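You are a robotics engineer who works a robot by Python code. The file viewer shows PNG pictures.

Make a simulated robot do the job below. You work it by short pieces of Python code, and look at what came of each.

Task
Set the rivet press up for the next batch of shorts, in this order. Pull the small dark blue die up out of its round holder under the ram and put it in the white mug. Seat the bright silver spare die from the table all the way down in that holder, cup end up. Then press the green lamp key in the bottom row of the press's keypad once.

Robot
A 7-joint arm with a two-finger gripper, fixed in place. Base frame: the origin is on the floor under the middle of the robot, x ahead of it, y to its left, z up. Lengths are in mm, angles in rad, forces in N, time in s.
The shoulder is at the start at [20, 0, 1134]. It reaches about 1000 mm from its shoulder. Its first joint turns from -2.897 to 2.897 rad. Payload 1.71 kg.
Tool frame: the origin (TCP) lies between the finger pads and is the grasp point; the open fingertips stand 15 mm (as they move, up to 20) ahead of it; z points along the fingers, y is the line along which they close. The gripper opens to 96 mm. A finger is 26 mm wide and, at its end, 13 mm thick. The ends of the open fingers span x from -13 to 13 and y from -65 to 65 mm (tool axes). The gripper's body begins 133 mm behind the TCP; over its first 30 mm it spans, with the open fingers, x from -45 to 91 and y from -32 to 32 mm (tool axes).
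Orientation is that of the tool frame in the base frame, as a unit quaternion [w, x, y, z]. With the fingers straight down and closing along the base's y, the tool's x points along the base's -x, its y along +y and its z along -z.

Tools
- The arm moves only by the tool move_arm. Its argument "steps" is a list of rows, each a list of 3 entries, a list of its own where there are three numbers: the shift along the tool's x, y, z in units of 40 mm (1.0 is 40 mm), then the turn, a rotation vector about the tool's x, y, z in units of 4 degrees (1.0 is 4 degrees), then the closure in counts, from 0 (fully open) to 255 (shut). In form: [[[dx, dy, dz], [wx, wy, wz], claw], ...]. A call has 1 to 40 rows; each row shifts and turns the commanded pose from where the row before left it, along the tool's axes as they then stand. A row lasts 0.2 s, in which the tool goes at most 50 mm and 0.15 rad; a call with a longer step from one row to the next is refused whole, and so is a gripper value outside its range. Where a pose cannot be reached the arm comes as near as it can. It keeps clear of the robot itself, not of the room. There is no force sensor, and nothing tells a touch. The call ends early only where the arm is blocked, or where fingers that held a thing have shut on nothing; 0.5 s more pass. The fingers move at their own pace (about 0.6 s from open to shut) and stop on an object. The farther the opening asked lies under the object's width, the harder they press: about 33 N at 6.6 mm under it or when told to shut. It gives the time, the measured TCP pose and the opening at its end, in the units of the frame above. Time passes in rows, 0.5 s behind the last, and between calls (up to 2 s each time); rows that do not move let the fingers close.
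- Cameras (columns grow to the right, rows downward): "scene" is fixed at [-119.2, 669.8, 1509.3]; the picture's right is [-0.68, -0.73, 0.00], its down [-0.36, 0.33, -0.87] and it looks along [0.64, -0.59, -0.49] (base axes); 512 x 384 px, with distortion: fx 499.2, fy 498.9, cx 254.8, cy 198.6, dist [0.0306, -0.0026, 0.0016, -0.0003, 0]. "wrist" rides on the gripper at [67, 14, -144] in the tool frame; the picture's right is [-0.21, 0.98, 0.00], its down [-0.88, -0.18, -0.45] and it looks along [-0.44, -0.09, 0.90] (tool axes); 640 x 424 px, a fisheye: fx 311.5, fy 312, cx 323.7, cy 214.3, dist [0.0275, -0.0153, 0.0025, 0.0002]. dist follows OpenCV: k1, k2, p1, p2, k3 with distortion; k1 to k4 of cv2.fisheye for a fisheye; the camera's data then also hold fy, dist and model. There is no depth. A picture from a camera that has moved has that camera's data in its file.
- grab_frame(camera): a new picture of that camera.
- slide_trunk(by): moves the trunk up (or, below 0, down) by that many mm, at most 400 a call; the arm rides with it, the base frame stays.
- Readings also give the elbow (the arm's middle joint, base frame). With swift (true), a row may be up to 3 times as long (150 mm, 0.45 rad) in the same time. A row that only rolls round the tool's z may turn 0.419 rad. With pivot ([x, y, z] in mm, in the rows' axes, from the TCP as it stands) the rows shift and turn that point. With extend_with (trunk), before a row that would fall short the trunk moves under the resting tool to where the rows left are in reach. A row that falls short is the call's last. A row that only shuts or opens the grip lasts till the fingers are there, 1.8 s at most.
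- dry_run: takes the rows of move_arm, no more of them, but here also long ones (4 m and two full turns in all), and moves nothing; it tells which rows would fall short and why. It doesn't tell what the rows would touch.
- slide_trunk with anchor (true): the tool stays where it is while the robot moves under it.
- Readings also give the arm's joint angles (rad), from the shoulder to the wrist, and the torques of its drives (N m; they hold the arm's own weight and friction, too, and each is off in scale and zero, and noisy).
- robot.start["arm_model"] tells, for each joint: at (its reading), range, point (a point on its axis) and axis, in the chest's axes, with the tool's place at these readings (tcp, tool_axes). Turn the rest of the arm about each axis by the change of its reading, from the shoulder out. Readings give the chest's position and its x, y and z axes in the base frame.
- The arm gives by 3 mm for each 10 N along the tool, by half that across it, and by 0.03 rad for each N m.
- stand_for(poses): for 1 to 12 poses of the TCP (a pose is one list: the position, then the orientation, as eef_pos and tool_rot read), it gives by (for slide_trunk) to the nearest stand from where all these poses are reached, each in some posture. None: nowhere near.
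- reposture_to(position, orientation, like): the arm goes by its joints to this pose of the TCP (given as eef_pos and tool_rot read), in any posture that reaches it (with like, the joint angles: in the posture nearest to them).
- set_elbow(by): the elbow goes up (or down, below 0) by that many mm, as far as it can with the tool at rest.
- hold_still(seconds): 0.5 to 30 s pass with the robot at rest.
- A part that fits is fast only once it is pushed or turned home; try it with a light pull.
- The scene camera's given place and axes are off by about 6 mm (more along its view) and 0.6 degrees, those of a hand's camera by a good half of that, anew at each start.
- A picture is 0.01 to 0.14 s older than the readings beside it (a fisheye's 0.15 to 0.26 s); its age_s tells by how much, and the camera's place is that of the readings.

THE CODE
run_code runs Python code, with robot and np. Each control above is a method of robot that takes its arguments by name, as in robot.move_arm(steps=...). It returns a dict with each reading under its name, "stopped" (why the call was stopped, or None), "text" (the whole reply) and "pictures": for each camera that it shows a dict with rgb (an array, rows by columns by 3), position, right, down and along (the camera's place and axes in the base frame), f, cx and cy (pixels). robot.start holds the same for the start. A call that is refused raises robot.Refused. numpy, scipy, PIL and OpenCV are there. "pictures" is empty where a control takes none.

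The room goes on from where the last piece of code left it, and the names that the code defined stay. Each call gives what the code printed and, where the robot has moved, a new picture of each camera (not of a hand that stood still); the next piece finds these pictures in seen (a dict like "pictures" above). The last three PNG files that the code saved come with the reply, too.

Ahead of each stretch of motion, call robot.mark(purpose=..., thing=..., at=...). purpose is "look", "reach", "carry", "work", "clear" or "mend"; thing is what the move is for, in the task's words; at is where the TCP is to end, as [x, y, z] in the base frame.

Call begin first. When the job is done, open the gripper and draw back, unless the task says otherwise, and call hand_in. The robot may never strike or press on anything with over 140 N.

Request:
begin()

```text
The code runs in /workdir/runs/start0.
time_s: 0.0
eef_pos: [456.8, -57.8, 1308.5]
tool_rot: [0.0, 0.001, 1.0, 0.0]
finger_gap: 95.9
joint angles: [0.12, 0.099, -0.023, 1.463, 0.005, 1.566, -0.143]
joint torques: [0.41, -14.57, 0.03, -7.58, 0.04, -0.07, 0.1]
elbow: [97.6, -8.6, 1533.4]
trunk travel left (down, up): [-213.0, 172.0]
chest position: [18.7, -0.0, 1134.0]
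chest axes: [[0.9999, 0.0, -0.0166], [0.0, 1.0, 0.0], [0.0166, 0.0, 0.9999]]
at 0 s; pictures: scene, wrist
```

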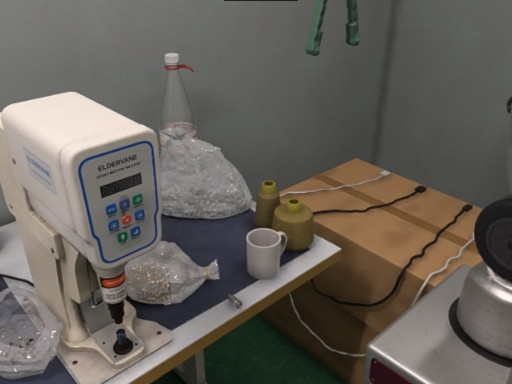

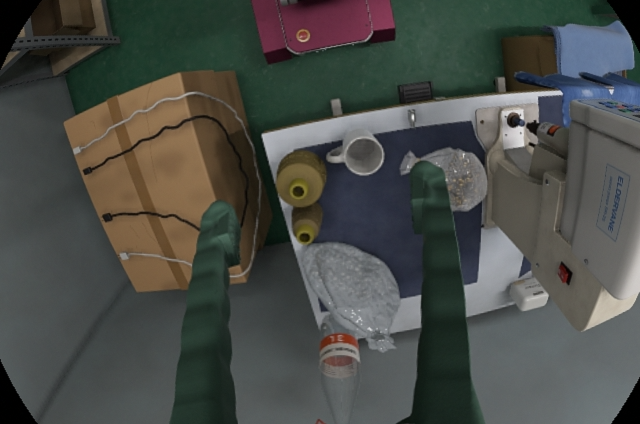

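```python
import cv2, json
from PIL import Image
s=robot.start
for k,v in s.items():
    if k!='pictures': print(k, v)
for c,p in s['pictures'].items():
    print(c,{k:v for k,v in p.items() if k!='rgb'})
def crop(p,x0,y0,x1,y1,sc,name):
    im=p['rgb'][y0:y1,x0:x1]
    im=cv2.resize(im,None,fx=sc,fy=sc,interpolation=cv2.INTER_CUBIC)
    Image.fromarray(im).save(name)
S0=s['pictures']['scene'];W0=s['pictures']['wrist']
crop(S0,40,224,300,384,5,'a.png')
crop(W0,320,70,640,250,4,'b.png')
crop(S0,70,130,180,280,7,'c.png')
```

```text
stopped None
text time_s: 0.0
eef_pos: [456.8, -57.8, 1308.5]
tool_rot: [0.0, 0.001, 1.0, 0.0]
finger_gap: 95.9
joint angles: [0.12, 0.099, -0.023, 1.463, 0.005, 1.566, -0.143]
joint torques: [0.41, -14.57, 0.03, -7.58, 0.04, -0.07, 0.1]
elbow: [97.6, -8.6, 1533.4]
trunk travel left (down, up): [-213.0, 172.0]
chest position: [18.7, -0.0, 1134.0]
chest axes: [[0.9999, 0.0, -0.0166], [0.0, 1.0, 0.0], [0.0166, 0.0, 0.9999]]
time_s 0.0
eef_pos [456.8, -57.8, 1308.5]
tool_rot [0.0, 0.001, 1.0, 0.0]
finger_gap 95.9
joint angles [0.12, 0.099, -0.023, 1.463, 0.005, 1.566, -0.143]
joint torques [0.41, -14.57, 0.03, -7.58, 0.04, -0.07, 0.1]
elbow [97.6, -8.6, 1533.4]
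trunk travel left (down, up) [-213.0, 172.0]
chest position [18.7, -0.0, 1134.0]
chest axes [[0.9999, 0.0, -0.0166], [0.0, 1.0, 0.0], [0.0166, 0.0, 0.9999]]
arm_model {'at': [0.12095, 0.09879, -0.02217, 1.46241, 0.00454, 1.56504, -0.14312], 'range': [[-2.86234, 2.86234], [-1.46608, 2.05949], [-2.56563, 2.56563], [0.03491, 2.56563], [-2.86234, 2.86234], [-2.00713, 2.00713], [-3.00197, 3.00197]], 'point': [[4.0, 0.0, -168.9], [1.2, 0.0, 0.5], [11.0, -1.5, 120.8], [71.9, -10.3, 398.5], [177.8, -25.5, 439.8], [404.8, -58.2, 445.8], [407.1, -58.2, 375.8]], 'axis': [[0.0166, 0.0, -0.9999], [0.1207, 0.9927, 0.002], [0.0813, -0.0119, 0.9966], [0.1426, 0.9898, 0.0002], [0.9894, -0.1425, 0.0261], [0.1425, 0.9898, 0.0047], [0.0321, 0.0002, -0.9995]], 'slides': [False, False, False, False, False, False, False], 'tcp': [413.1, -58.2, 188.9], 'tool_axes': [[-0.9995, 0.0, -0.0321], [-0.0001, 1.0, 0.0002], [0.0321, 0.0002, -0.9995]]}
scene {'position': array([-119.2,  669.8, 1509.3]), 'right': array([-0.6798, -0.7334,  0.    ]), 'down': array([-0.36  ,  0.3337, -0.8712]), 'along': array([ 0.639 , -0.5922, -0.4909]), 'f': 499.2, 'cx': 254.8, 'cy': 198.6, 'fy': 498.9, 'dist': array([ 0.0306, -0.0026,  0.0016, -0.0003,  0.    ]), 'model': 'radial', 'age_s': 0.072}
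wrist {'position': array([ 391.1,  -42.5, 1453.2]), 'right': array([2.060e-01, 9.786e-01, 2.000e-04]), 'down': array([ 0.8777, -0.1848,  0.4421]), 'along': array([ 0.4327, -0.0909, -0.897 ]), 'f': 311.5, 'cx': 323.7, 'cy': 214.3, 'fy': 312.0, 'dist': array([ 0.0275, -0.0153,  0.0025,  0.0002]), 'model': 'fisheye', 'age_s': 0.233}
at 0 s; pictures: a.png, b.png, c.png
```

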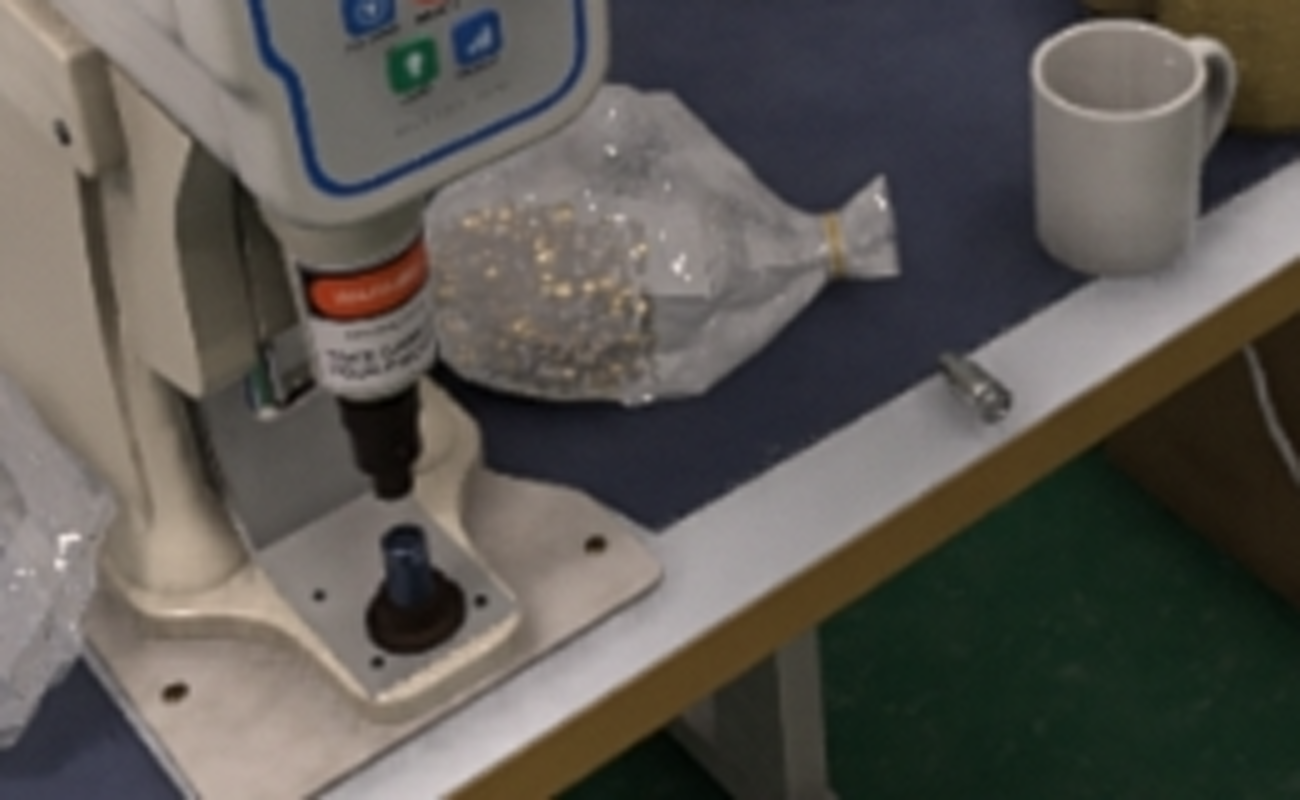

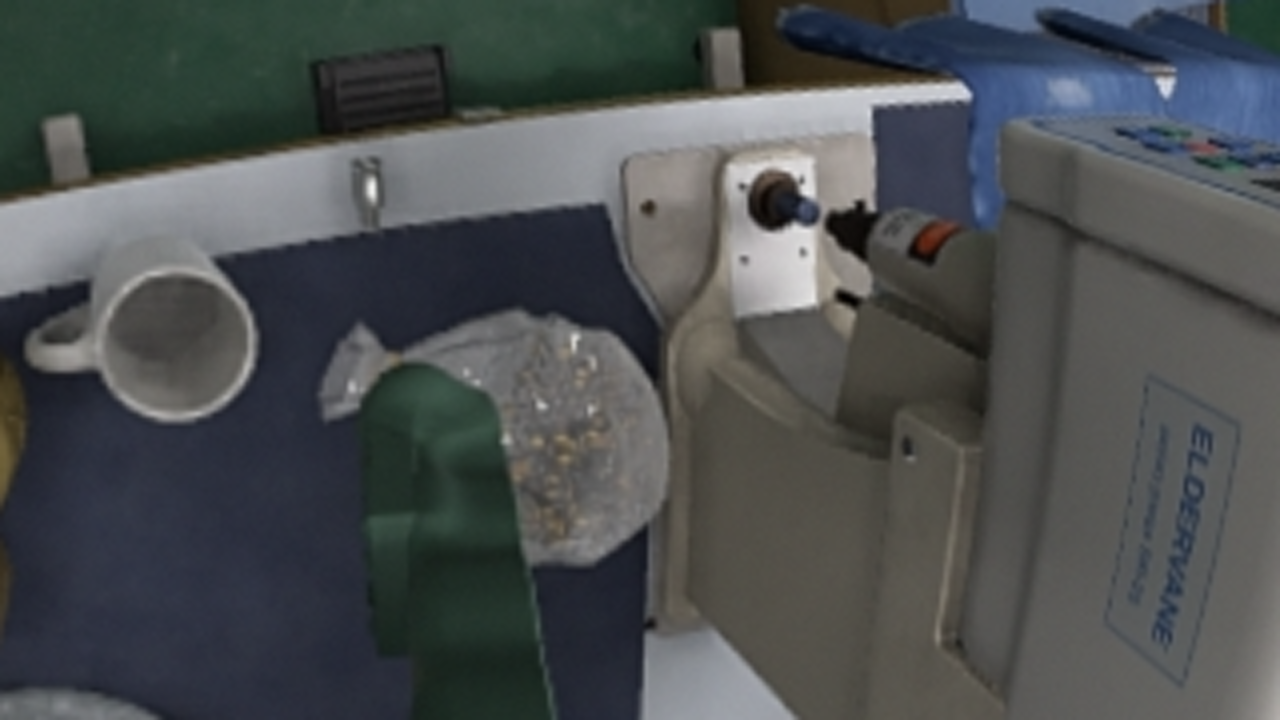

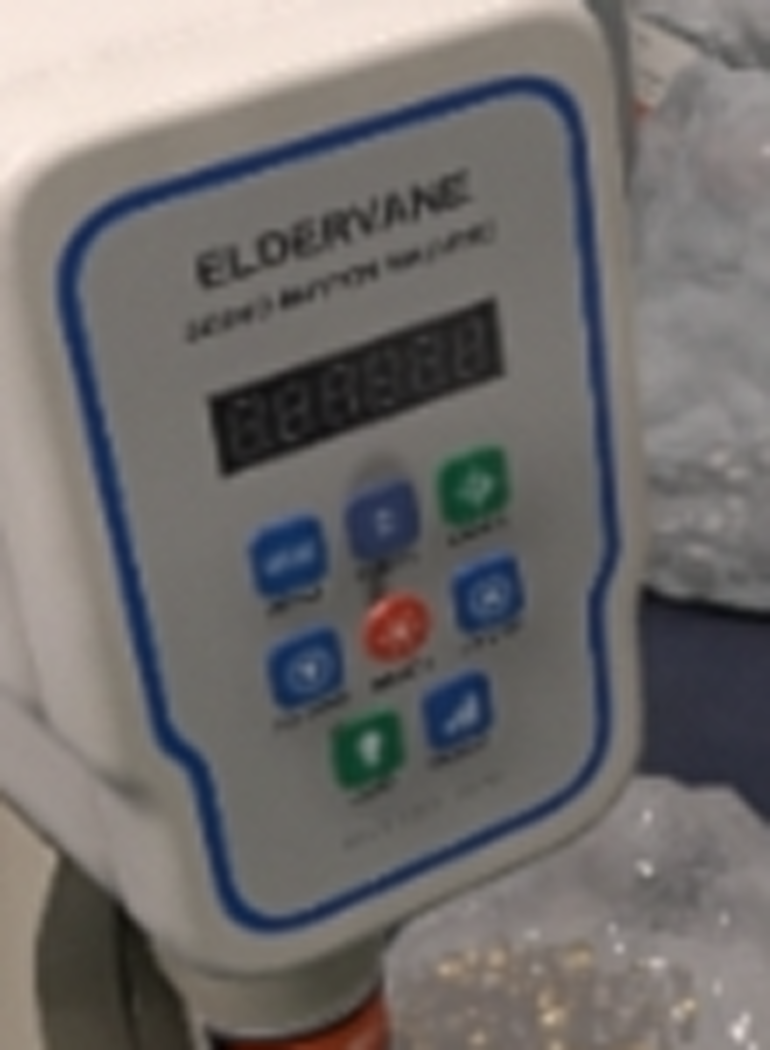

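```python
from scipy.spatial.transform import Rotation as Rot
np.set_printoptions(precision=2,suppress=True,linewidth=150)
def Kof(p): return np.array([[p['f'],0,p['cx']],[0,p.get('fy',p['f']),p['cy']],[0,0,1.]])
def Rof(p): return np.array([p['right'],p['down'],p['along']],float)
def ray(p,u,v):
    pt=np.array([[[u,v]]],float)
    if p['model']=='fisheye': n=cv2.fisheye.undistortPoints(pt,Kof(p),np.array(p['dist'],float))
    else: n=cv2.undistortPoints(pt,Kof(p),np.array(p['dist'],float))
    d=Rof(p).T@np.array([*n.ravel(),1.]); return np.array(p['position'],float),d/np.linalg.norm(d)
def proj(p,X):
    X=np.atleast_2d(np.array(X,float)); c=(X-p['position'])@Rof(p).T
    if p['model']=='fisheye': uv,_=cv2.fisheye.projectPoints(c.reshape(-1,1,3),np.zeros(3),np.zeros(3),Kof(p),np.array(p['dist'],float))
    else: uv,_=cv2.projectPoints(c.reshape(-1,1,3),np.zeros(3),np.zeros(3),Kof(p),np.array(p['dist'],float))
    return uv.reshape(-1,2)
def tri(*obs):
    A=np.zeros((3,3));b=np.zeros(3);rs=[]
    for p,u,v in obs:
        o,d=ray(p,u,v);M=np.eye(3)-np.outer(d,d);A+=M;b+=M@o;rs.append((o,M))
    X=np.linalg.solve(A,b);return X,np.array([np.linalg.norm(M@(X-o)) for o,M in rs])
def onz(p,u,v,z):
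    o,d=ray(p,u,v);return o+d*(z-o[2])/d[2]
def uc(x0,y0,sc,u,v): return (x0+(u+.5)/sc-.5,y0+(v+.5)/sc-.5)
a=lambda u,v:(S0,*uc(40,224,5,u,v)); b=lambda u,v:(W0,*uc(320,70,4,u,v)); c=lambda u,v:(S0,*uc(70,130,7,u,v))
print('die top',tri(a(404,538),b(808,211)))
print('holder',tri(a(415,612),b(775,199)))
print('ram tip',tri(a(394,492),b(830,221)))
print('spare cup',tri(a(996,405),b(366,161)))
print('spare stem',tri(a(945,360),b(374,226)))
print('mug top',tri(a(1118,68),b(177,344)))
print('plate screw',tri(a(596,544),b(648,207)))
print('screw1',tri(a(481,601),b(742,187)))
print('screw2',tri(a(377,662),b(802,180)))
print('screw3',tri(a(319,595),b(803,252)))
print('green key',tri(c(368,750),b(1172,133)))
print('red key',tri(c(397,627),b(1200,148)))
print('green key2',tri(c(474,485),b(1219,163)))
print('table corner',tri((S0,341,249),(W0,262,133)))
print('mat corner',tri(a(660,533),b(607,205)))
```

```text
die top (array([559.45, 380.12, 832.  ]), array([2.64, 2.64]))
holder (array([559.6 , 380.77, 794.65]), array([2.53, 2.53]))
ram tip (array([560.63, 380.45, 854.2 ]), array([2.61, 2.61]))
spare cup (array([509.92, 130.09, 778.6 ]), array([2.95, 2.95]))
spare stem (array([546.04, 129.01, 780.58]), array([2.42, 2.42]))
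mug top (array([568.19,   2.63, 866.47]), array([2.94, 2.94]))
plate screw (array([559.58, 301.52, 776.38]), array([2.74, 2.74]))
screw1 (array([550.34, 358.48, 791.97]), array([2.13, 2.13]))
screw2 (array([550.2 , 402.75, 791.97]), array([2.1, 2.1]))
screw3 (array([594.92, 402.4 , 792.44]), array([2.33, 2.33]))
green key (array([ 470.55,  392.02, 1093.76]), array([0.48, 0.48]))
red key (array([ 471.42,  380.65, 1118.95]), array([0.94, 0.94]))
green key2 (array([ 470.6 ,  359.2 , 1145.58]), array([0.83, 0.83]))
table corner (array([ 496.06, -202.61,  773.53]), array([2.47, 2.47]))
mat corner (array([555.21, 276.1 , 769.69]), array([0.97, 0.97]))
at 0 s; pictures: none, as the robot has not moved
```

```python
print(proj(S0,[[456.8,-57.8+56,1293.5],[456.8,-57.8-56,1293.5],[434.9,-57.8+56,1301],[434.9,-57.8-56,1301]]))
print(proj(W0,[[456.8,-57.8+48,1293.5],[456.8,-57.8-48,1293.5],[456.8-13,-57.8+48,1293.5],[456.8-13,-57.8-48,1293.5]]))
crop(S0,280,0,390,70,9,'a.png')
crop(S0,215,280,260,320,20,'b.png')
crop(W0,395,100,435,135,20,'c.png')
r=robot.grab_frame(camera='wrist'); print({k:v for k,v in r.items() if k!='pictures'}); print({k:v for k,v in r['pictures']['wrist'].items() if k!='rgb'})
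```

```text
[[312.72  59.08]
 [352.51  48.92]
 [322.65  56.96]
 [362.51  46.74]]
[[405.61 180.07]
 [240.52 212.17]
 [403.04 157.91]
 [233.56 191.96]]
{'stopped': None, 'text': 'taken', 'taken': ''}
{'position': array([ 391.1,  -42.5, 1453.2]), 'right': array([0.21, 0.98, 0.  ]), 'down': array([ 0.88, -0.18,  0.44]), 'along': array([ 0.43, -0.09, -0.9 ]), 'f': 311.5, 'cx': 323.7, 'cy': 214.3, 'fy': 312.0, 'dist': array([ 0.03, -0.02,  0.  ,  0.  ]), 'model': 'fisheye', 'age_s': 0.233}
at 0 s; pictures: a.png, b.png, c.png
```

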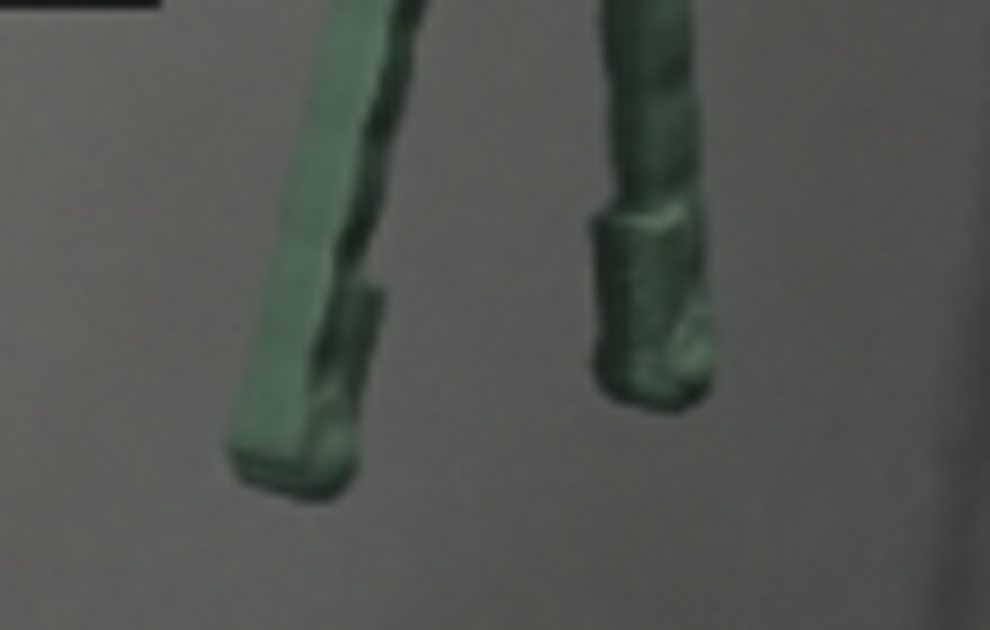

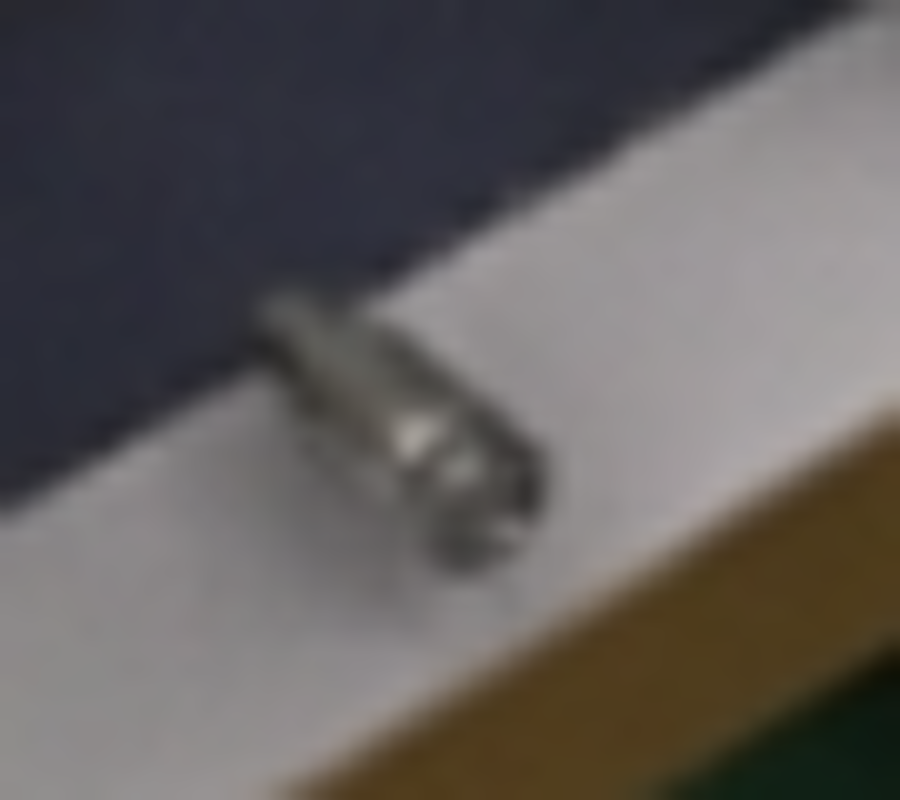

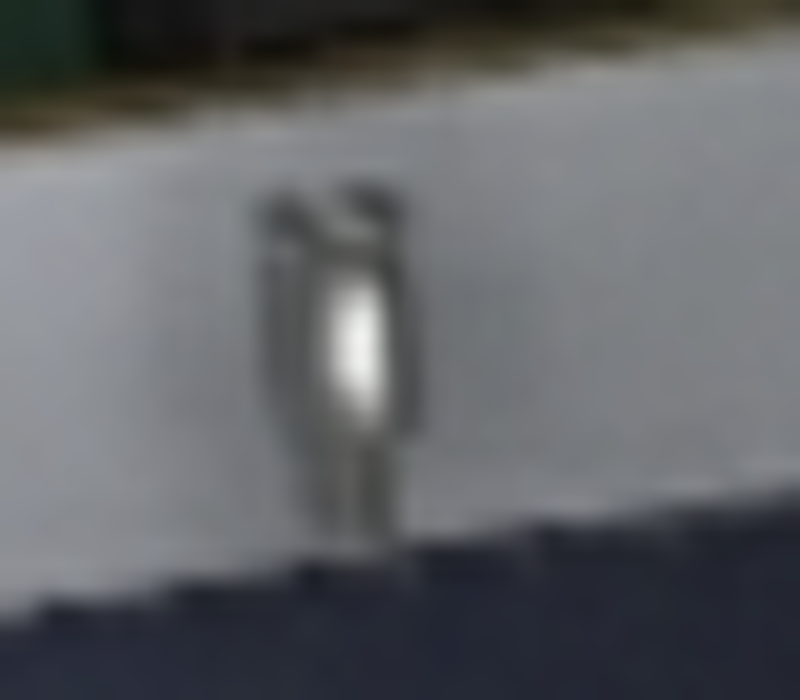

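```python
from scipy.spatial.transform import Slerp
def q2R(q): return Rot.from_quat([q[1],q[2],q[3],q[0]])
def R2q(R): x,y,z,w=R.as_quat(); return [float(w),float(x),float(y),float(z)]
def ori(yaw,pitch,roll=0):
    # yaw of finger direction, pitch down; roll 0 = camera on top
    B=Rot.from_matrix(np.array([[0,0,1.],[0,-1,0],[1,0,0]]).T)
    return Rot.from_euler('z',yaw,degrees=True)*Rot.from_euler('y',pitch,degrees=True)*B*Rot.from_euler('z',roll,degrees=True)
cmd={'p':np.array(s['eef_pos'],float),'R':q2R(s['tool_rot']),'g':0}
def rows_from(poses,p=None,R=None):
    p=cmd['p'] if p is None else p;R=cmd['R'] if R is None else R;rows=[]
    for P,Q,g in poses:
        rows.append([(R.inv().apply(np.array(P,float)-p)/40).tolist(),(np.degrees((R.inv()*Q).as_rotvec())/4).tolist(),int(round(g))]);p=np.array(P,float);R=Q
    return rows
print(R2q(ori(0,90,180)))
print('pedestal',tri((S0,368,346),(W0,396,27)), tri((S0,463,265),(W0,263,52)))
print('head front top right',tri((S0,156,131),(W0,639,125)))
for sg in (1,-1):
    N=20;ps=[]
    for i in range(1,N+1):
        t=i/N
        ps.append((cmd['p']+(np.array([480,335,830])-cmd['p'])*t,ori(30*t,90*(1-t),sg*180*(1-t)),0))
    print(robot.dry_run(steps=rows_from(ps))['text'])
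```

```text
[-1.1102230246251568e-16, 6.123233995736766e-17, -1.0, 6.798155367234457e-33]
pedestal (array([279.93,  87.54, 822.12]), array([55.41, 55.41])) (array([ 265.16, -175.59,  873.01]), array([74.11, 74.11]))
head front top right (array([ 476.8 ,  303.43, 1226.03]), array([13.03, 13.03]))
would fall short: row 12, 13, 14, 15, 16, 17, 18 (row 12: joint 4 at its end (1 is at the shoulder); short by 30.0 mm and 0.192 rad; another posture of the arm reaches the last pose; with extend_with the robot looks for a place from which the rows are in reach)
would fall short: row 12, 13, 14, 15, 16, 17, 18 (row 12: joint 4 at its end (1 is at the shoulder); short by 31.0 mm and 0.175 rad; another posture of the arm reaches the last pose; with extend_with the robot looks for a place from which the rows are in reach)
at 0 s; pictures: scene, wrist
```

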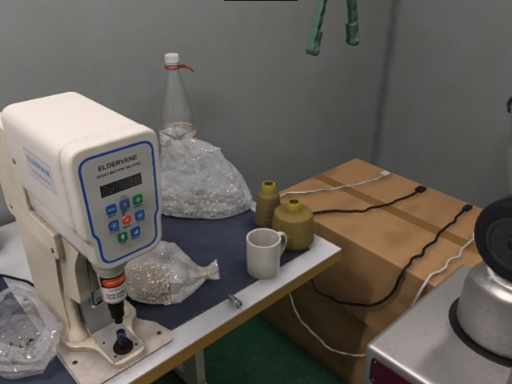

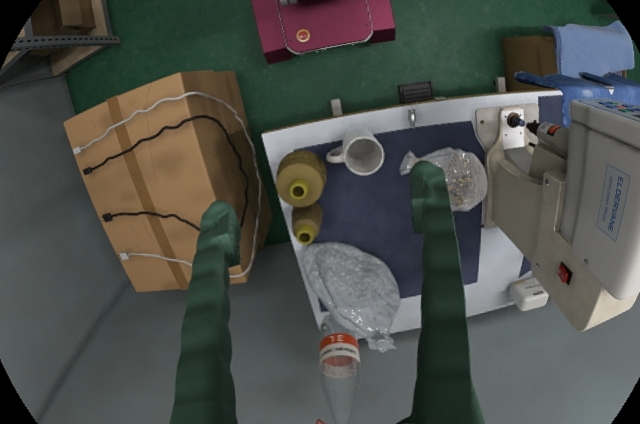

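```python
am=s['arm_model'];CP=np.array(s['chest position']);CA=np.array(s['chest axes']).T
AX=[CA@np.array(x) for x in am['axis']];PT=[CP+CA@np.array(x) for x in am['point']];AT=np.array(am['at']);RG=np.array(am['range'])
T0=np.array(s['eef_pos'],float);R0=q2R(s['tool_rot']).as_matrix()
def fk(q,dz=0):
    R=np.eye(3);t=np.array([0,0,dz],float);pts=[];axs=[]
    for i in range(7):
        pts.append(R@PT[i]+t);axs.append(R@AX[i])
        Ri=Rot.from_rotvec(AX[i]/np.linalg.norm(AX[i])*(q[i]-AT[i])).as_matrix()
        t=t+R@(PT[i]-Ri@PT[i]);R=R@Ri
    return R@T0+t,R@R0,pts,axs
def ik(P,Q,q,dz=0):
    q=np.array(q,float)
    for it in range(60):
        p,R,pts,axs=fk(q,dz)
        e=np.r_[(P-p)/300,(Q*Rot.from_matrix(R).inv()).as_rotvec()]
        if np.linalg.norm(e)<1e-4:break
        J=np.array([np.r_[np.cross(a_,p-o)/300,a_] for o,a_ in zip(pts,axs)]).T
        q+=J.T@np.linalg.solve(J@J.T+1e-4*np.eye(6),e)*0.7
    return q
def onx(p,u,v,x):
    o,d=ray(p,u,v);return o+d*(x-o[0])/d[0]
for uv in [(20,190),(600,20),(640,780),(240,975),(140,810)]: print('face',onx(*c(*uv),472))
for z in (800,850,880,900): print('ped',onz(S0,368,346,z),onz(S0,463,265,z),onz(S0,449,316,z))
print('ped tri',tri((S0,368,346),(W0,372,40)), tri((S0,463,265),(W0,287,53)))
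q=np.array(s['joint angles'])
for yaw in (0,20,35,50):
  for pit in (0,10):
    qq=ik(np.array([548,380,822]),ori(yaw,pit),[-0.6,1.2,0,1.7,0,-1.3,3.0]);print(yaw,pit,qq,fk(qq)[2][5])
print(ik(np.array([450,392,1094]),ori(0,0),[-0.9,0.8,0,1.9,0,-1.3,3.0]))
print(ik(np.array([520,130,790]),ori(0,90,180),q),ik(np.array([568,0,800]),ori(0,90,180),q))
```

```text
face [ 472.    441.84 1239.74]
face [ 472.    317.07 1239.29]
face [ 472.    327.33 1055.65]
face [ 472.    427.89 1052.5 ]
face [ 472.    442.17 1101.72]
ped [241.53  43.27 800.  ] [ 243.19 -327.91  800.  ] [ 179.33 -145.24  800.  ]
ped [216.1   87.44 850.  ] [ 217.65 -257.58  850.  ] [158.29 -87.78 850.  ]
ped [200.84 113.94 880.  ] [ 202.32 -215.38  880.  ] [145.66 -53.31 880.  ]
ped [190.67 131.6  900.  ] [ 192.1  -187.25  900.  ] [137.24 -30.33 900.  ]
ped tri (array([299.82,  44.95, 774.91]), array([51.37, 51.37])) (array([ 266.07, -133.74,  902.32]), array([88.6, 88.6]))
0 0 [-0.74  1.39  0.28  1.72  0.77 -1.72  2.92] [283.46 380.47 847.84]
0 10 [-0.73  1.28  0.28  1.79  0.83 -1.52  2.89] [291.97 380.47 893.38]
20 0 [-0.65  1.36  0.17  1.91  0.34 -1.72  3.02] [299.26 289.97 847.84]
20 10 [-0.64  1.24  0.17  1.97  0.37 -1.5   3.01] [307.25 292.88 893.38]
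35 0 [-0.58  1.35  0.05  1.95 -0.01 -1.71  3.09] [331.04 228.66 847.84]
35 10 [-0.58  1.23  0.06  2.02  0.   -1.49  3.08] [338.   233.54 893.38]
50 0 [-0.52  1.35 -0.06  1.92 -0.37 -1.69  3.15] [377.6  177.66 847.84]
50 10 [-0.52  1.23 -0.05  1.98 -0.38 -1.46  3.16] [383.06 184.18 893.38]
[-1.05  0.67  0.15  2.14  1.17 -1.51  2.8 ]
[-0.18  0.9   0.12  1.89 -0.28  0.35  0.51] [ 0.02  0.91  0.02  1.78 -0.04  0.43  0.03]
at 0 s; pictures: none, as the robot has not moved
```

```python
crop(W0,470,0,640,130,6,'a.png')
print(onz(W0,503,38,0),onz(W0,562,92,770),onz(W0,516,74,500),onz(W0,516,74,600))
from scipy.interpolate import CubicSpline, PchipInterpolator
def path(keys,step=38,ang=0.125,ease=True):
    # keys: list of (x,y,z,yaw,pitch,roll,grip); smooth curve, resampled into rows
    K=np.array(keys,float)
    d=[max(np.linalg.norm(K[i+1,:3]-K[i,:3])/step,(ori(*K[i,3:6]).inv()*ori(*K[i+1,3:6])).magnitude()/ang,1e-3) for i in range(len(K)-1)]
    u=np.r_[0,np.cumsum(d)];f=PchipInterpolator(u,K,axis=0)
    uu=np.linspace(0,u[-1],400);V=f(uu);Rs=[ori(*v[3:6]) for v in V]
    dd=[max(np.linalg.norm(V[i+1,:3]-V[i,:3])/step,(Rs[i].inv()*Rs[i+1]).magnitude()/ang,1e-6) for i in range(399)]
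    L=np.r_[0,np.cumsum(dd)]
    n=int(np.ceil(L[-1]+(1 if ease else 0)));w=np.ones(n)
    if ease and n>2: w[0]=w[-1]=.5
    tt=np.cumsum(w)/w.sum()*L[-1]
    return [(v[:3],ori(*v[3:6]),v[6]) for v in f(np.interp(tt,L,uu))]
def trace(ps,q):
    for P,Q,g in ps:
        q=ik(P,Q,q);pts=fk(q)[2];print(P.round(0),q.round(2),'el',pts[3].round(0),'wr',pts[5].round(0))
keys=[(456.8,-57.8,1308.5,0,90,-180,0),(450,80,1040,5,72,-115,40),(440,250,880,8,35,-45,100),(465,372,830,3,0,0,130)]
ps=path(keys);print(len(ps));trace(ps,np.array(s['joint angles']))
print(robot.dry_run(steps=rows_from(ps))['text'])
```

```text
[335.78 863.08   0.  ] [504.25 560.5  770.  ] [477.01 588.8  500.  ] [467.99 522.57 600.  ]
29
[ 456.  -51. 1291.] [ 0.11  0.08 -0.02  1.53  0.    1.5  -0.07] el [  91.   -8. 1532.] wr [ 427.  -50. 1555.]
[ 456.  -36. 1256.] [ 0.08  0.06 -0.    1.67  0.    1.36  0.09] el [  82.   -5. 1534.] wr [ 420.  -32. 1520.]
[ 455.  -21. 1222.] [ 0.05  0.05  0.01  1.79 -0.    1.23  0.25] el [  77.   -2. 1535.] wr [ 412.  -14. 1484.]
[ 454.   -5. 1188.] [ 0.02  0.04  0.03  1.9  -0.01  1.09  0.42] el [  76.    0. 1535.] wr [ 404.    4. 1449.]
[ 454.   10. 1156.] [-0.01  0.05  0.05  1.99 -0.01  0.95  0.59] el [  78.    2. 1535.] wr [ 396.   21. 1415.]
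[ 453.   26. 1126.] [-0.04  0.07  0.07  2.08 -0.03  0.82  0.77] el [  84.    5. 1534.] wr [ 387.   39. 1383.]
[ 452.   42. 1098.] [-0.08  0.09  0.08  2.15 -0.06  0.68  0.96] el [  93.    9. 1532.] wr [ 378.   56. 1353.]
[ 451.   57. 1072.] [-0.13  0.12  0.08  2.21 -0.11  0.55  1.17] el [ 105.   14. 1530.] wr [ 369.   72. 1325.]
[ 450.   73. 1049.] [-0.2   0.15  0.06  2.27 -0.18  0.43  1.4 ] el [ 117.   22. 1526.] wr [ 360.   88. 1299.]
[ 449.   89. 1029.] [-0.31  0.19 -0.    2.31 -0.28  0.32  1.67] el [ 129.   34. 1522.] wr [ 350.  104. 1275.]
[ 448.  105. 1009.] [-0.49  0.23 -0.15  2.35 -0.41  0.2   1.96] el [ 138.   56. 1517.] wr [ 340.  119. 1251.]
[447. 121. 991.] [-0.75  0.3  -0.39  2.39 -0.48  0.06  2.22] el [ 141.   93. 1509.] wr [ 329.  134. 1228.]
[446. 136. 974.] [-0.98  0.39 -0.6   2.42 -0.43 -0.08  2.35] el [ 140.  138. 1495.] wr [ 317.  148. 1206.]
[445. 152. 957.] [-1.1   0.48 -0.69  2.44 -0.3  -0.2   2.42] el [ 138.  177. 1478.] wr [ 305.  162. 1183.]
[444. 168. 942.] [-1.17  0.56 -0.71  2.46 -0.17 -0.32  2.49] el [ 136.  210. 1460.] wr [ 293.  175. 1161.]
[443. 184. 928.] [-1.22  0.64 -0.71  2.47 -0.05 -0.42  2.56] el [ 134.  239. 1441.] wr [ 281.  188. 1139.]
[442. 199. 915.] [-1.26  0.71 -0.69  2.48  0.07 -0.52  2.64] el [ 131.  263. 1421.] wr [ 269.  200. 1117.]
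[441. 215. 903.] [-1.29  0.78 -0.65  2.48  0.19 -0.6   2.72] el [ 127.  285. 1400.] wr [ 257.  212. 1095.]
[440. 230. 892.] [-1.31  0.84 -0.62  2.46  0.3  -0.69  2.81] el [ 123.  305. 1380.] wr [ 246.  224. 1074.]
[440. 245. 883.] [-1.34  0.9  -0.58  2.45  0.41 -0.76  2.89] el [ 118.  321. 1359.] wr [ 236.  236. 1053.]
[440. 261. 874.] [-1.36  0.96 -0.54  2.42  0.52 -0.83  2.97] el [ 113.  336. 1339.] wr [ 227.  248. 1032.]
[441. 276. 866.] [-1.38  1.01 -0.51  2.38  0.63 -0.89  3.05] el [ 107.  349. 1318.] wr [ 218.  261. 1010.]
[443. 291. 858.] [-1.39  1.07 -0.47  2.34  0.73 -0.95  3.12] el [ 102.  361. 1297.] wr [212. 274. 987.]
[446. 306. 851.] [-1.41  1.13 -0.44  2.28  0.84 -1.    3.18] el [  98.  371. 1275.] wr [206. 288. 964.]
[450. 320. 845.] [-1.42  1.19 -0.42  2.22  0.94 -1.06  3.24] el [  94.  380. 1253.] wr [202. 303. 941.]
[454. 335. 840.] [-1.43  1.24 -0.4   2.15  1.03 -1.11  3.29] el [  90.  386. 1231.] wr [200. 318. 917.]
[458. 350. 835.] [-1.43  1.3  -0.38  2.06  1.12 -1.17  3.34] el [  88.  392. 1208.] wr [199. 334. 892.]
[463. 365. 831.] [-1.44  1.36 -0.37  1.97  1.21 -1.22  3.38] el [  87.  396. 1185.] wr [200. 350. 868.]
[465. 372. 830.] [-1.44  1.39 -0.37  1.93  1.24 -1.25  3.39] el [  87.  397. 1173.] wr [201. 359. 856.]
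every row is in reach
at 0 s; pictures: scene, wrist, a.png
```

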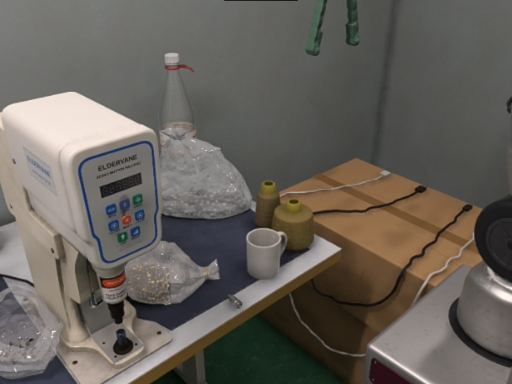

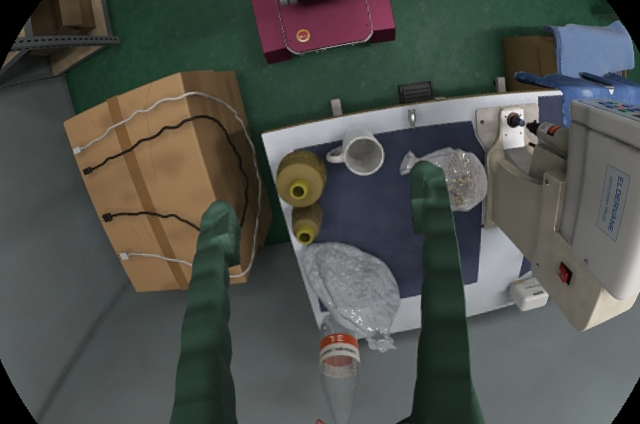

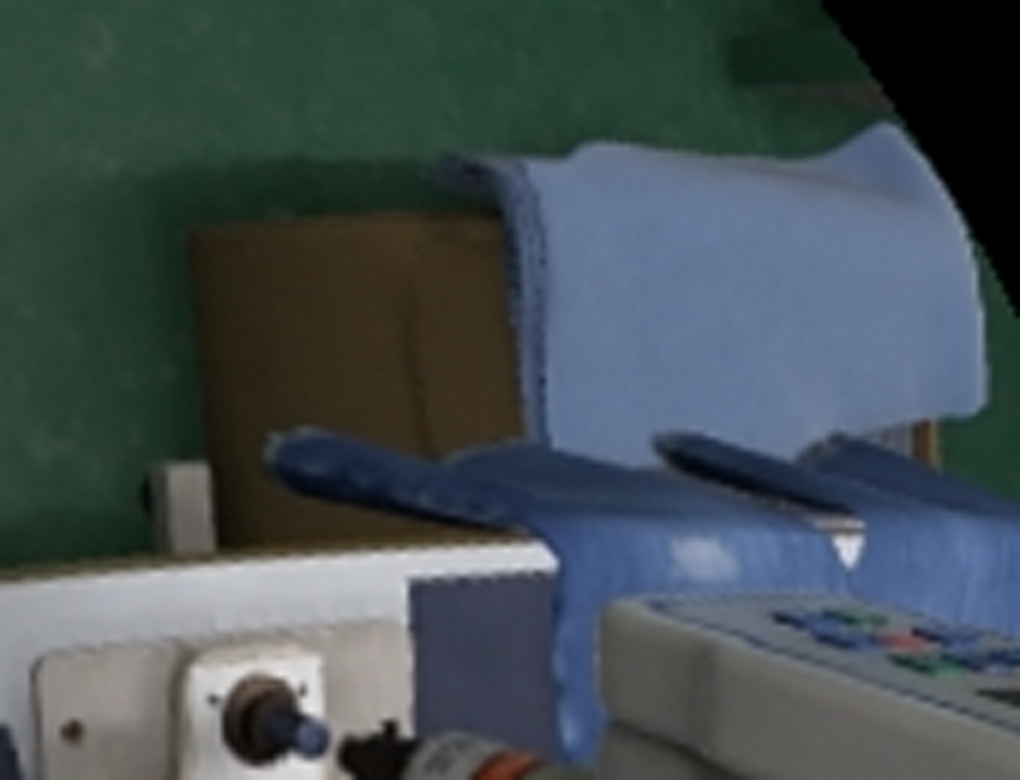

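```python
LOG=[]
def go(ps,**kw):
    r=robot.move_arm(steps=rows_from(ps),**kw)
    cmd['p']=np.array(ps[-1][0],float);cmd['R']=ps[-1][1];cmd['g']=ps[-1][2]
    print(r['text'].split('elbow:')[0],'stopped',r['stopped'],'chest',r['chest position'],'elbow',r['elbow'])
    print('cmd',cmd['p'],'err',np.array(r['eef_pos'])-cmd['p'],'rot err deg',np.degrees((q2R(r['tool_rot'])*cmd['R'].inv()).as_rotvec()))
    LOG.append(r);return r
def snap(cam='wrist'): return robot.grab_frame(camera=cam)['pictures'][cam]
YAW=10;D=np.array([np.cos(np.radians(YAW)),np.sin(np.radians(YAW)),0])
keys=[(456.8,-57.8,1308.5,0,90,-180,0),(460,85,1040,5,72,-115,40),(462,255,890,10,35,-45,100),(482,366,832,YAW,0,0,130)]
ps=path(keys,step=42,ang=0.135)
ext=[(np.array([548,378,824]),ori(YAW,0),130),(np.array([548,378,842]),ori(YAW,0),130),(np.array([490,368,842]),ori(YAW,0),130)]
t=robot.dry_run(steps=rows_from(ps+ext))['text'];print(len(ps),t)
if t.startswith('every'):
    robot.mark(purpose='reach',thing='small dark blue die',at=[548,378,824])
    k=19
    r=go(ps[:k]);W1=snap();S1=snap('scene');rest=ps[k:]
    print(fk(r['joint angles'])[0])
```

```text
27 every row is in reach
time_s: 5.0
eef_pos: [459.2, 254.7, 888.0]
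tool_rot: [0.136, 0.786, 0.408, 0.444]
finger_gap: 60.0
joint angles: [-0.899, 0.836, -0.122, 2.478, 0.529, -1.073, 2.559]
joint torques: [0.37, -21.39, -0.88, 0.16, 0.23, -1.21, 0.12]
 stopped None chest [19.5, 1.0, 1134.2] elbow [223.2, 248.9, 1376.2]
cmd [462.03 256.14 889.27] err [-2.83 -1.44 -1.27] rot err deg [ 0.06 -0.03  0.36]
[446.12 238.61 878.43]
at 5 s; pictures: scene, wrist
```

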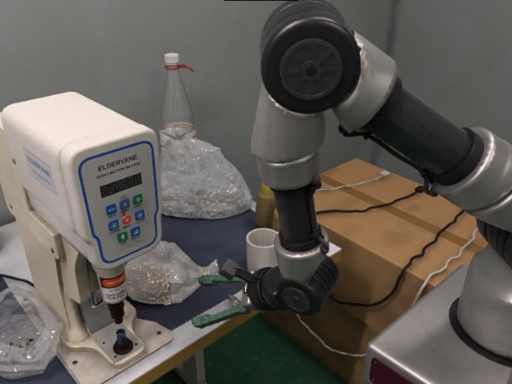

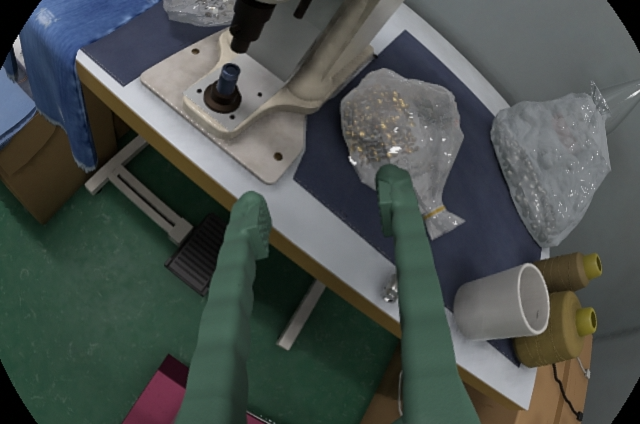

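```python
crop(W1,170,20,300,170,8,'a.png')
crop(W1,360,240,600,424,5,'b.png')
crop(W0,470,95,560,150,14,'c.png')
print({k:v for k,v in W1.items() if k!='rgb'})
```

```text
{'position': array([ 370. ,  274.9, 1019. ]), 'right': array([ 0.45, -0.77,  0.44]), 'down': array([-0.7 , -0.62, -0.37]), 'along': array([ 0.56, -0.14, -0.82]), 'f': 311.5, 'cx': 323.7, 'cy': 214.3, 'fy': 312.0, 'dist': array([ 0.03, -0.02,  0.  ,  0.  ]), 'model': 'fisheye', 'age_s': 0.228}
at 5 s; pictures: a.png, b.png, c.png
```

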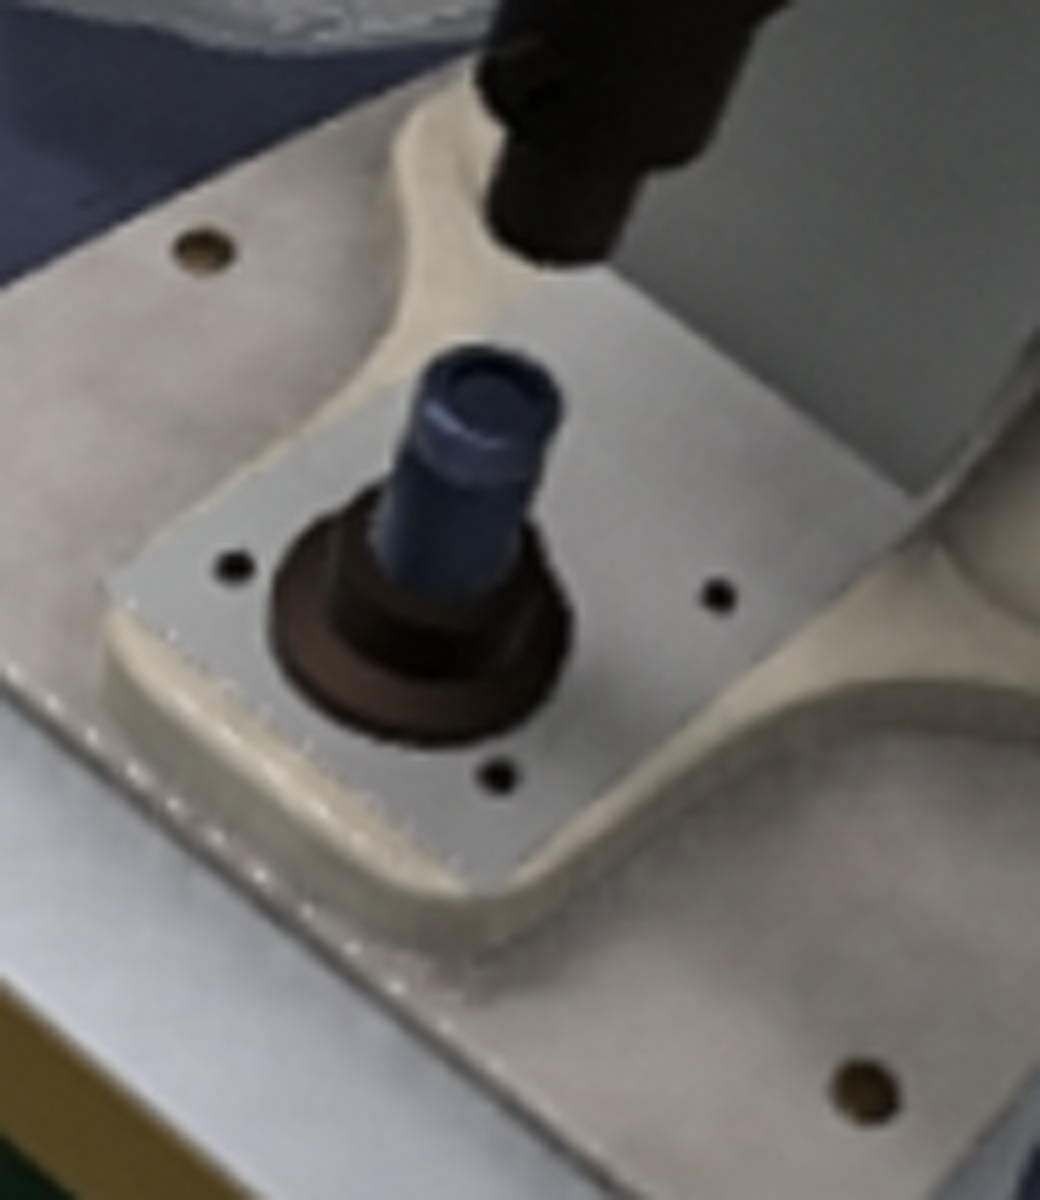

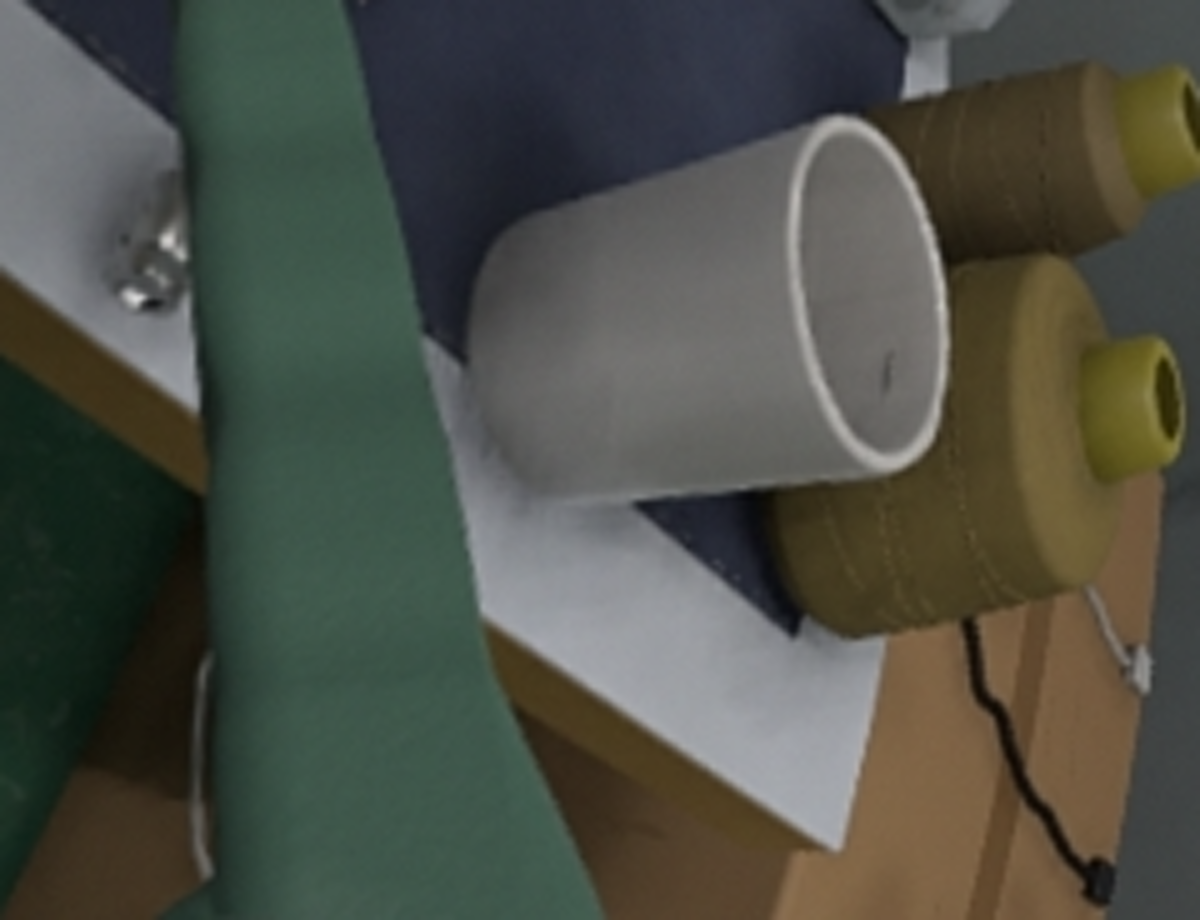

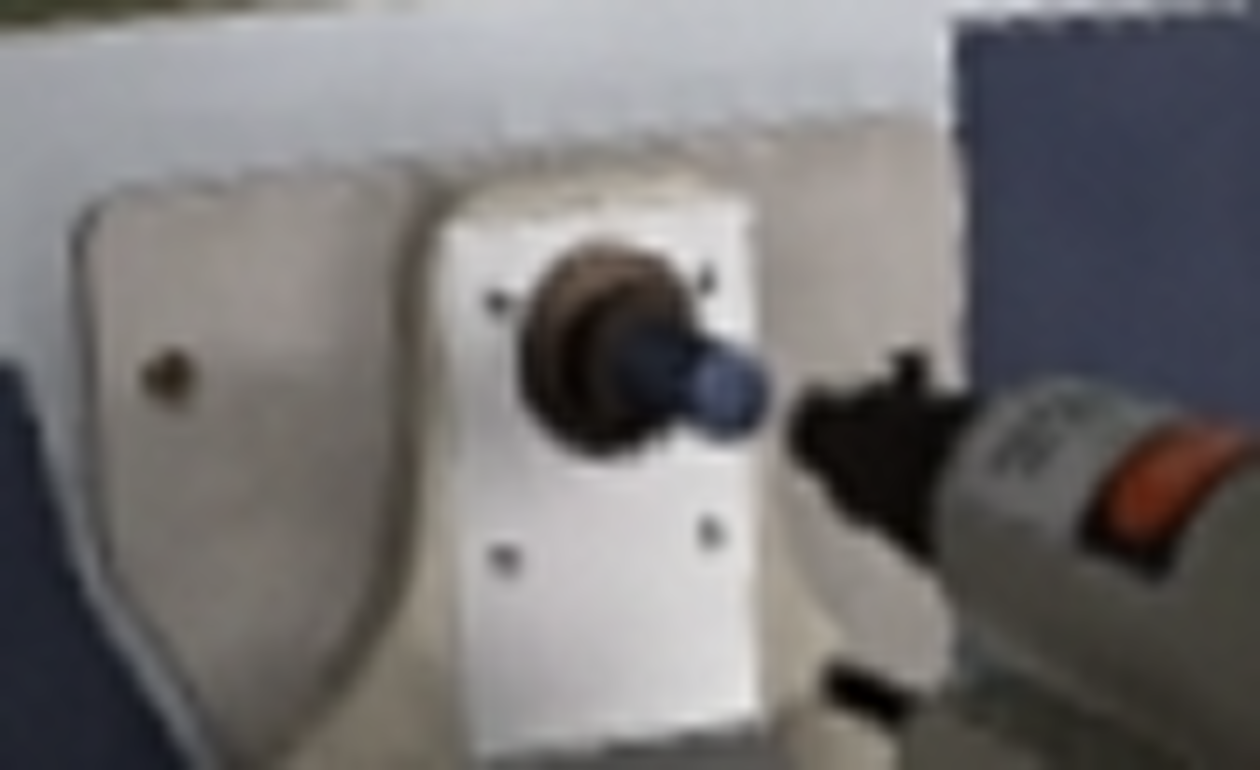

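```python
w1=lambda u,v:(W1,*uc(170,20,8,u,v)); w1b=lambda u,v:(W1,*uc(360,240,5,u,v)); w0=lambda u,v:(W0,*uc(470,95,14,u,v))
OBS={'dietop':[a(404,538),w0(724,391),w1(490,393)],
'sFR':[a(481,601),w0(498,301),w1(497,776)],
'sFL':[a(377,662),w0(706,280),w1(234,566)],
'sBR':[w0(505,558),w1(717,596)],
'sBL':[a(319,595),w0(711,533)],
'pR':[a(596,544),w0(170,377),w1(866,1092)],
'pL':[a(175,691),w1(204,250)],
'tc':[(S0,341,249),(W0,262,133),w1b(838,850)],
'mug':[a(1118,68),b(177,344),w1b(868,293)]}
for k,o in OBS.items(): print(k,tri(*o), tri(*o[-2:])[0])
r=go(rest);W2=snap();S2=snap('scene')
crop(W2,240,20,400,200,6,'a.png')
```

```text
dietop (array([559.58, 380.03, 830.34]), array([3.53, 2.29, 1.47])) [558.28 379.63 829.12]
sFR (array([549.27, 358.52, 791.21]), array([3.33, 1.61, 1.77])) [548.35 358.4  789.48]
sFL (array([549.88, 402.56, 790.75]), array([3.07, 1.6 , 1.51])) [548.71 402.09 789.82]
sBR (array([593.33, 358.46, 789.42]), array([0.27, 0.27])) [593.33 358.46 789.42]
sBL (array([594.94, 402.35, 792.35]), array([2.39, 2.39])) [594.94 402.35 792.35]
pR (array([559.1 , 301.74, 775.21]), array([3.62, 1.77, 2.06])) [558.56 301.84 772.34]
pL (array([605.51, 459.62, 774.42]), array([2.12, 2.12])) [605.51 459.62 774.42]
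tc (array([ 497.89, -205.07,  765.53]), array([5.36, 2.75, 4.29])) [ 497.07 -207.21  759.65]
mug (array([568.81,   1.8 , 860.61]), array([6.03, 1.43, 4.89])) [567.77   1.25 856.15]
time_s: 7.2
eef_pos: [479.3, 365.8, 831.6]
tool_rot: [-0.061, 0.707, 0.06, 0.702]
finger_gap: 48.8
joint angles: [-0.724, 1.419, 0.316, 1.967, 0.611, -1.951, 3.016]
joint torques: [0.1, -25.92, 2.37, 0.77, -0.19, -1.36, 0.15]
 stopped None chest [18.5, 1.0, 1133.4] elbow [314.0, 274.9, 1158.8]
cmd [482. 366. 832.] err [-2.7 -0.2 -0.4] rot err deg [ 0.05  0.41 -0.18]
at 7 s; pictures: scene, wrist, a.png
```

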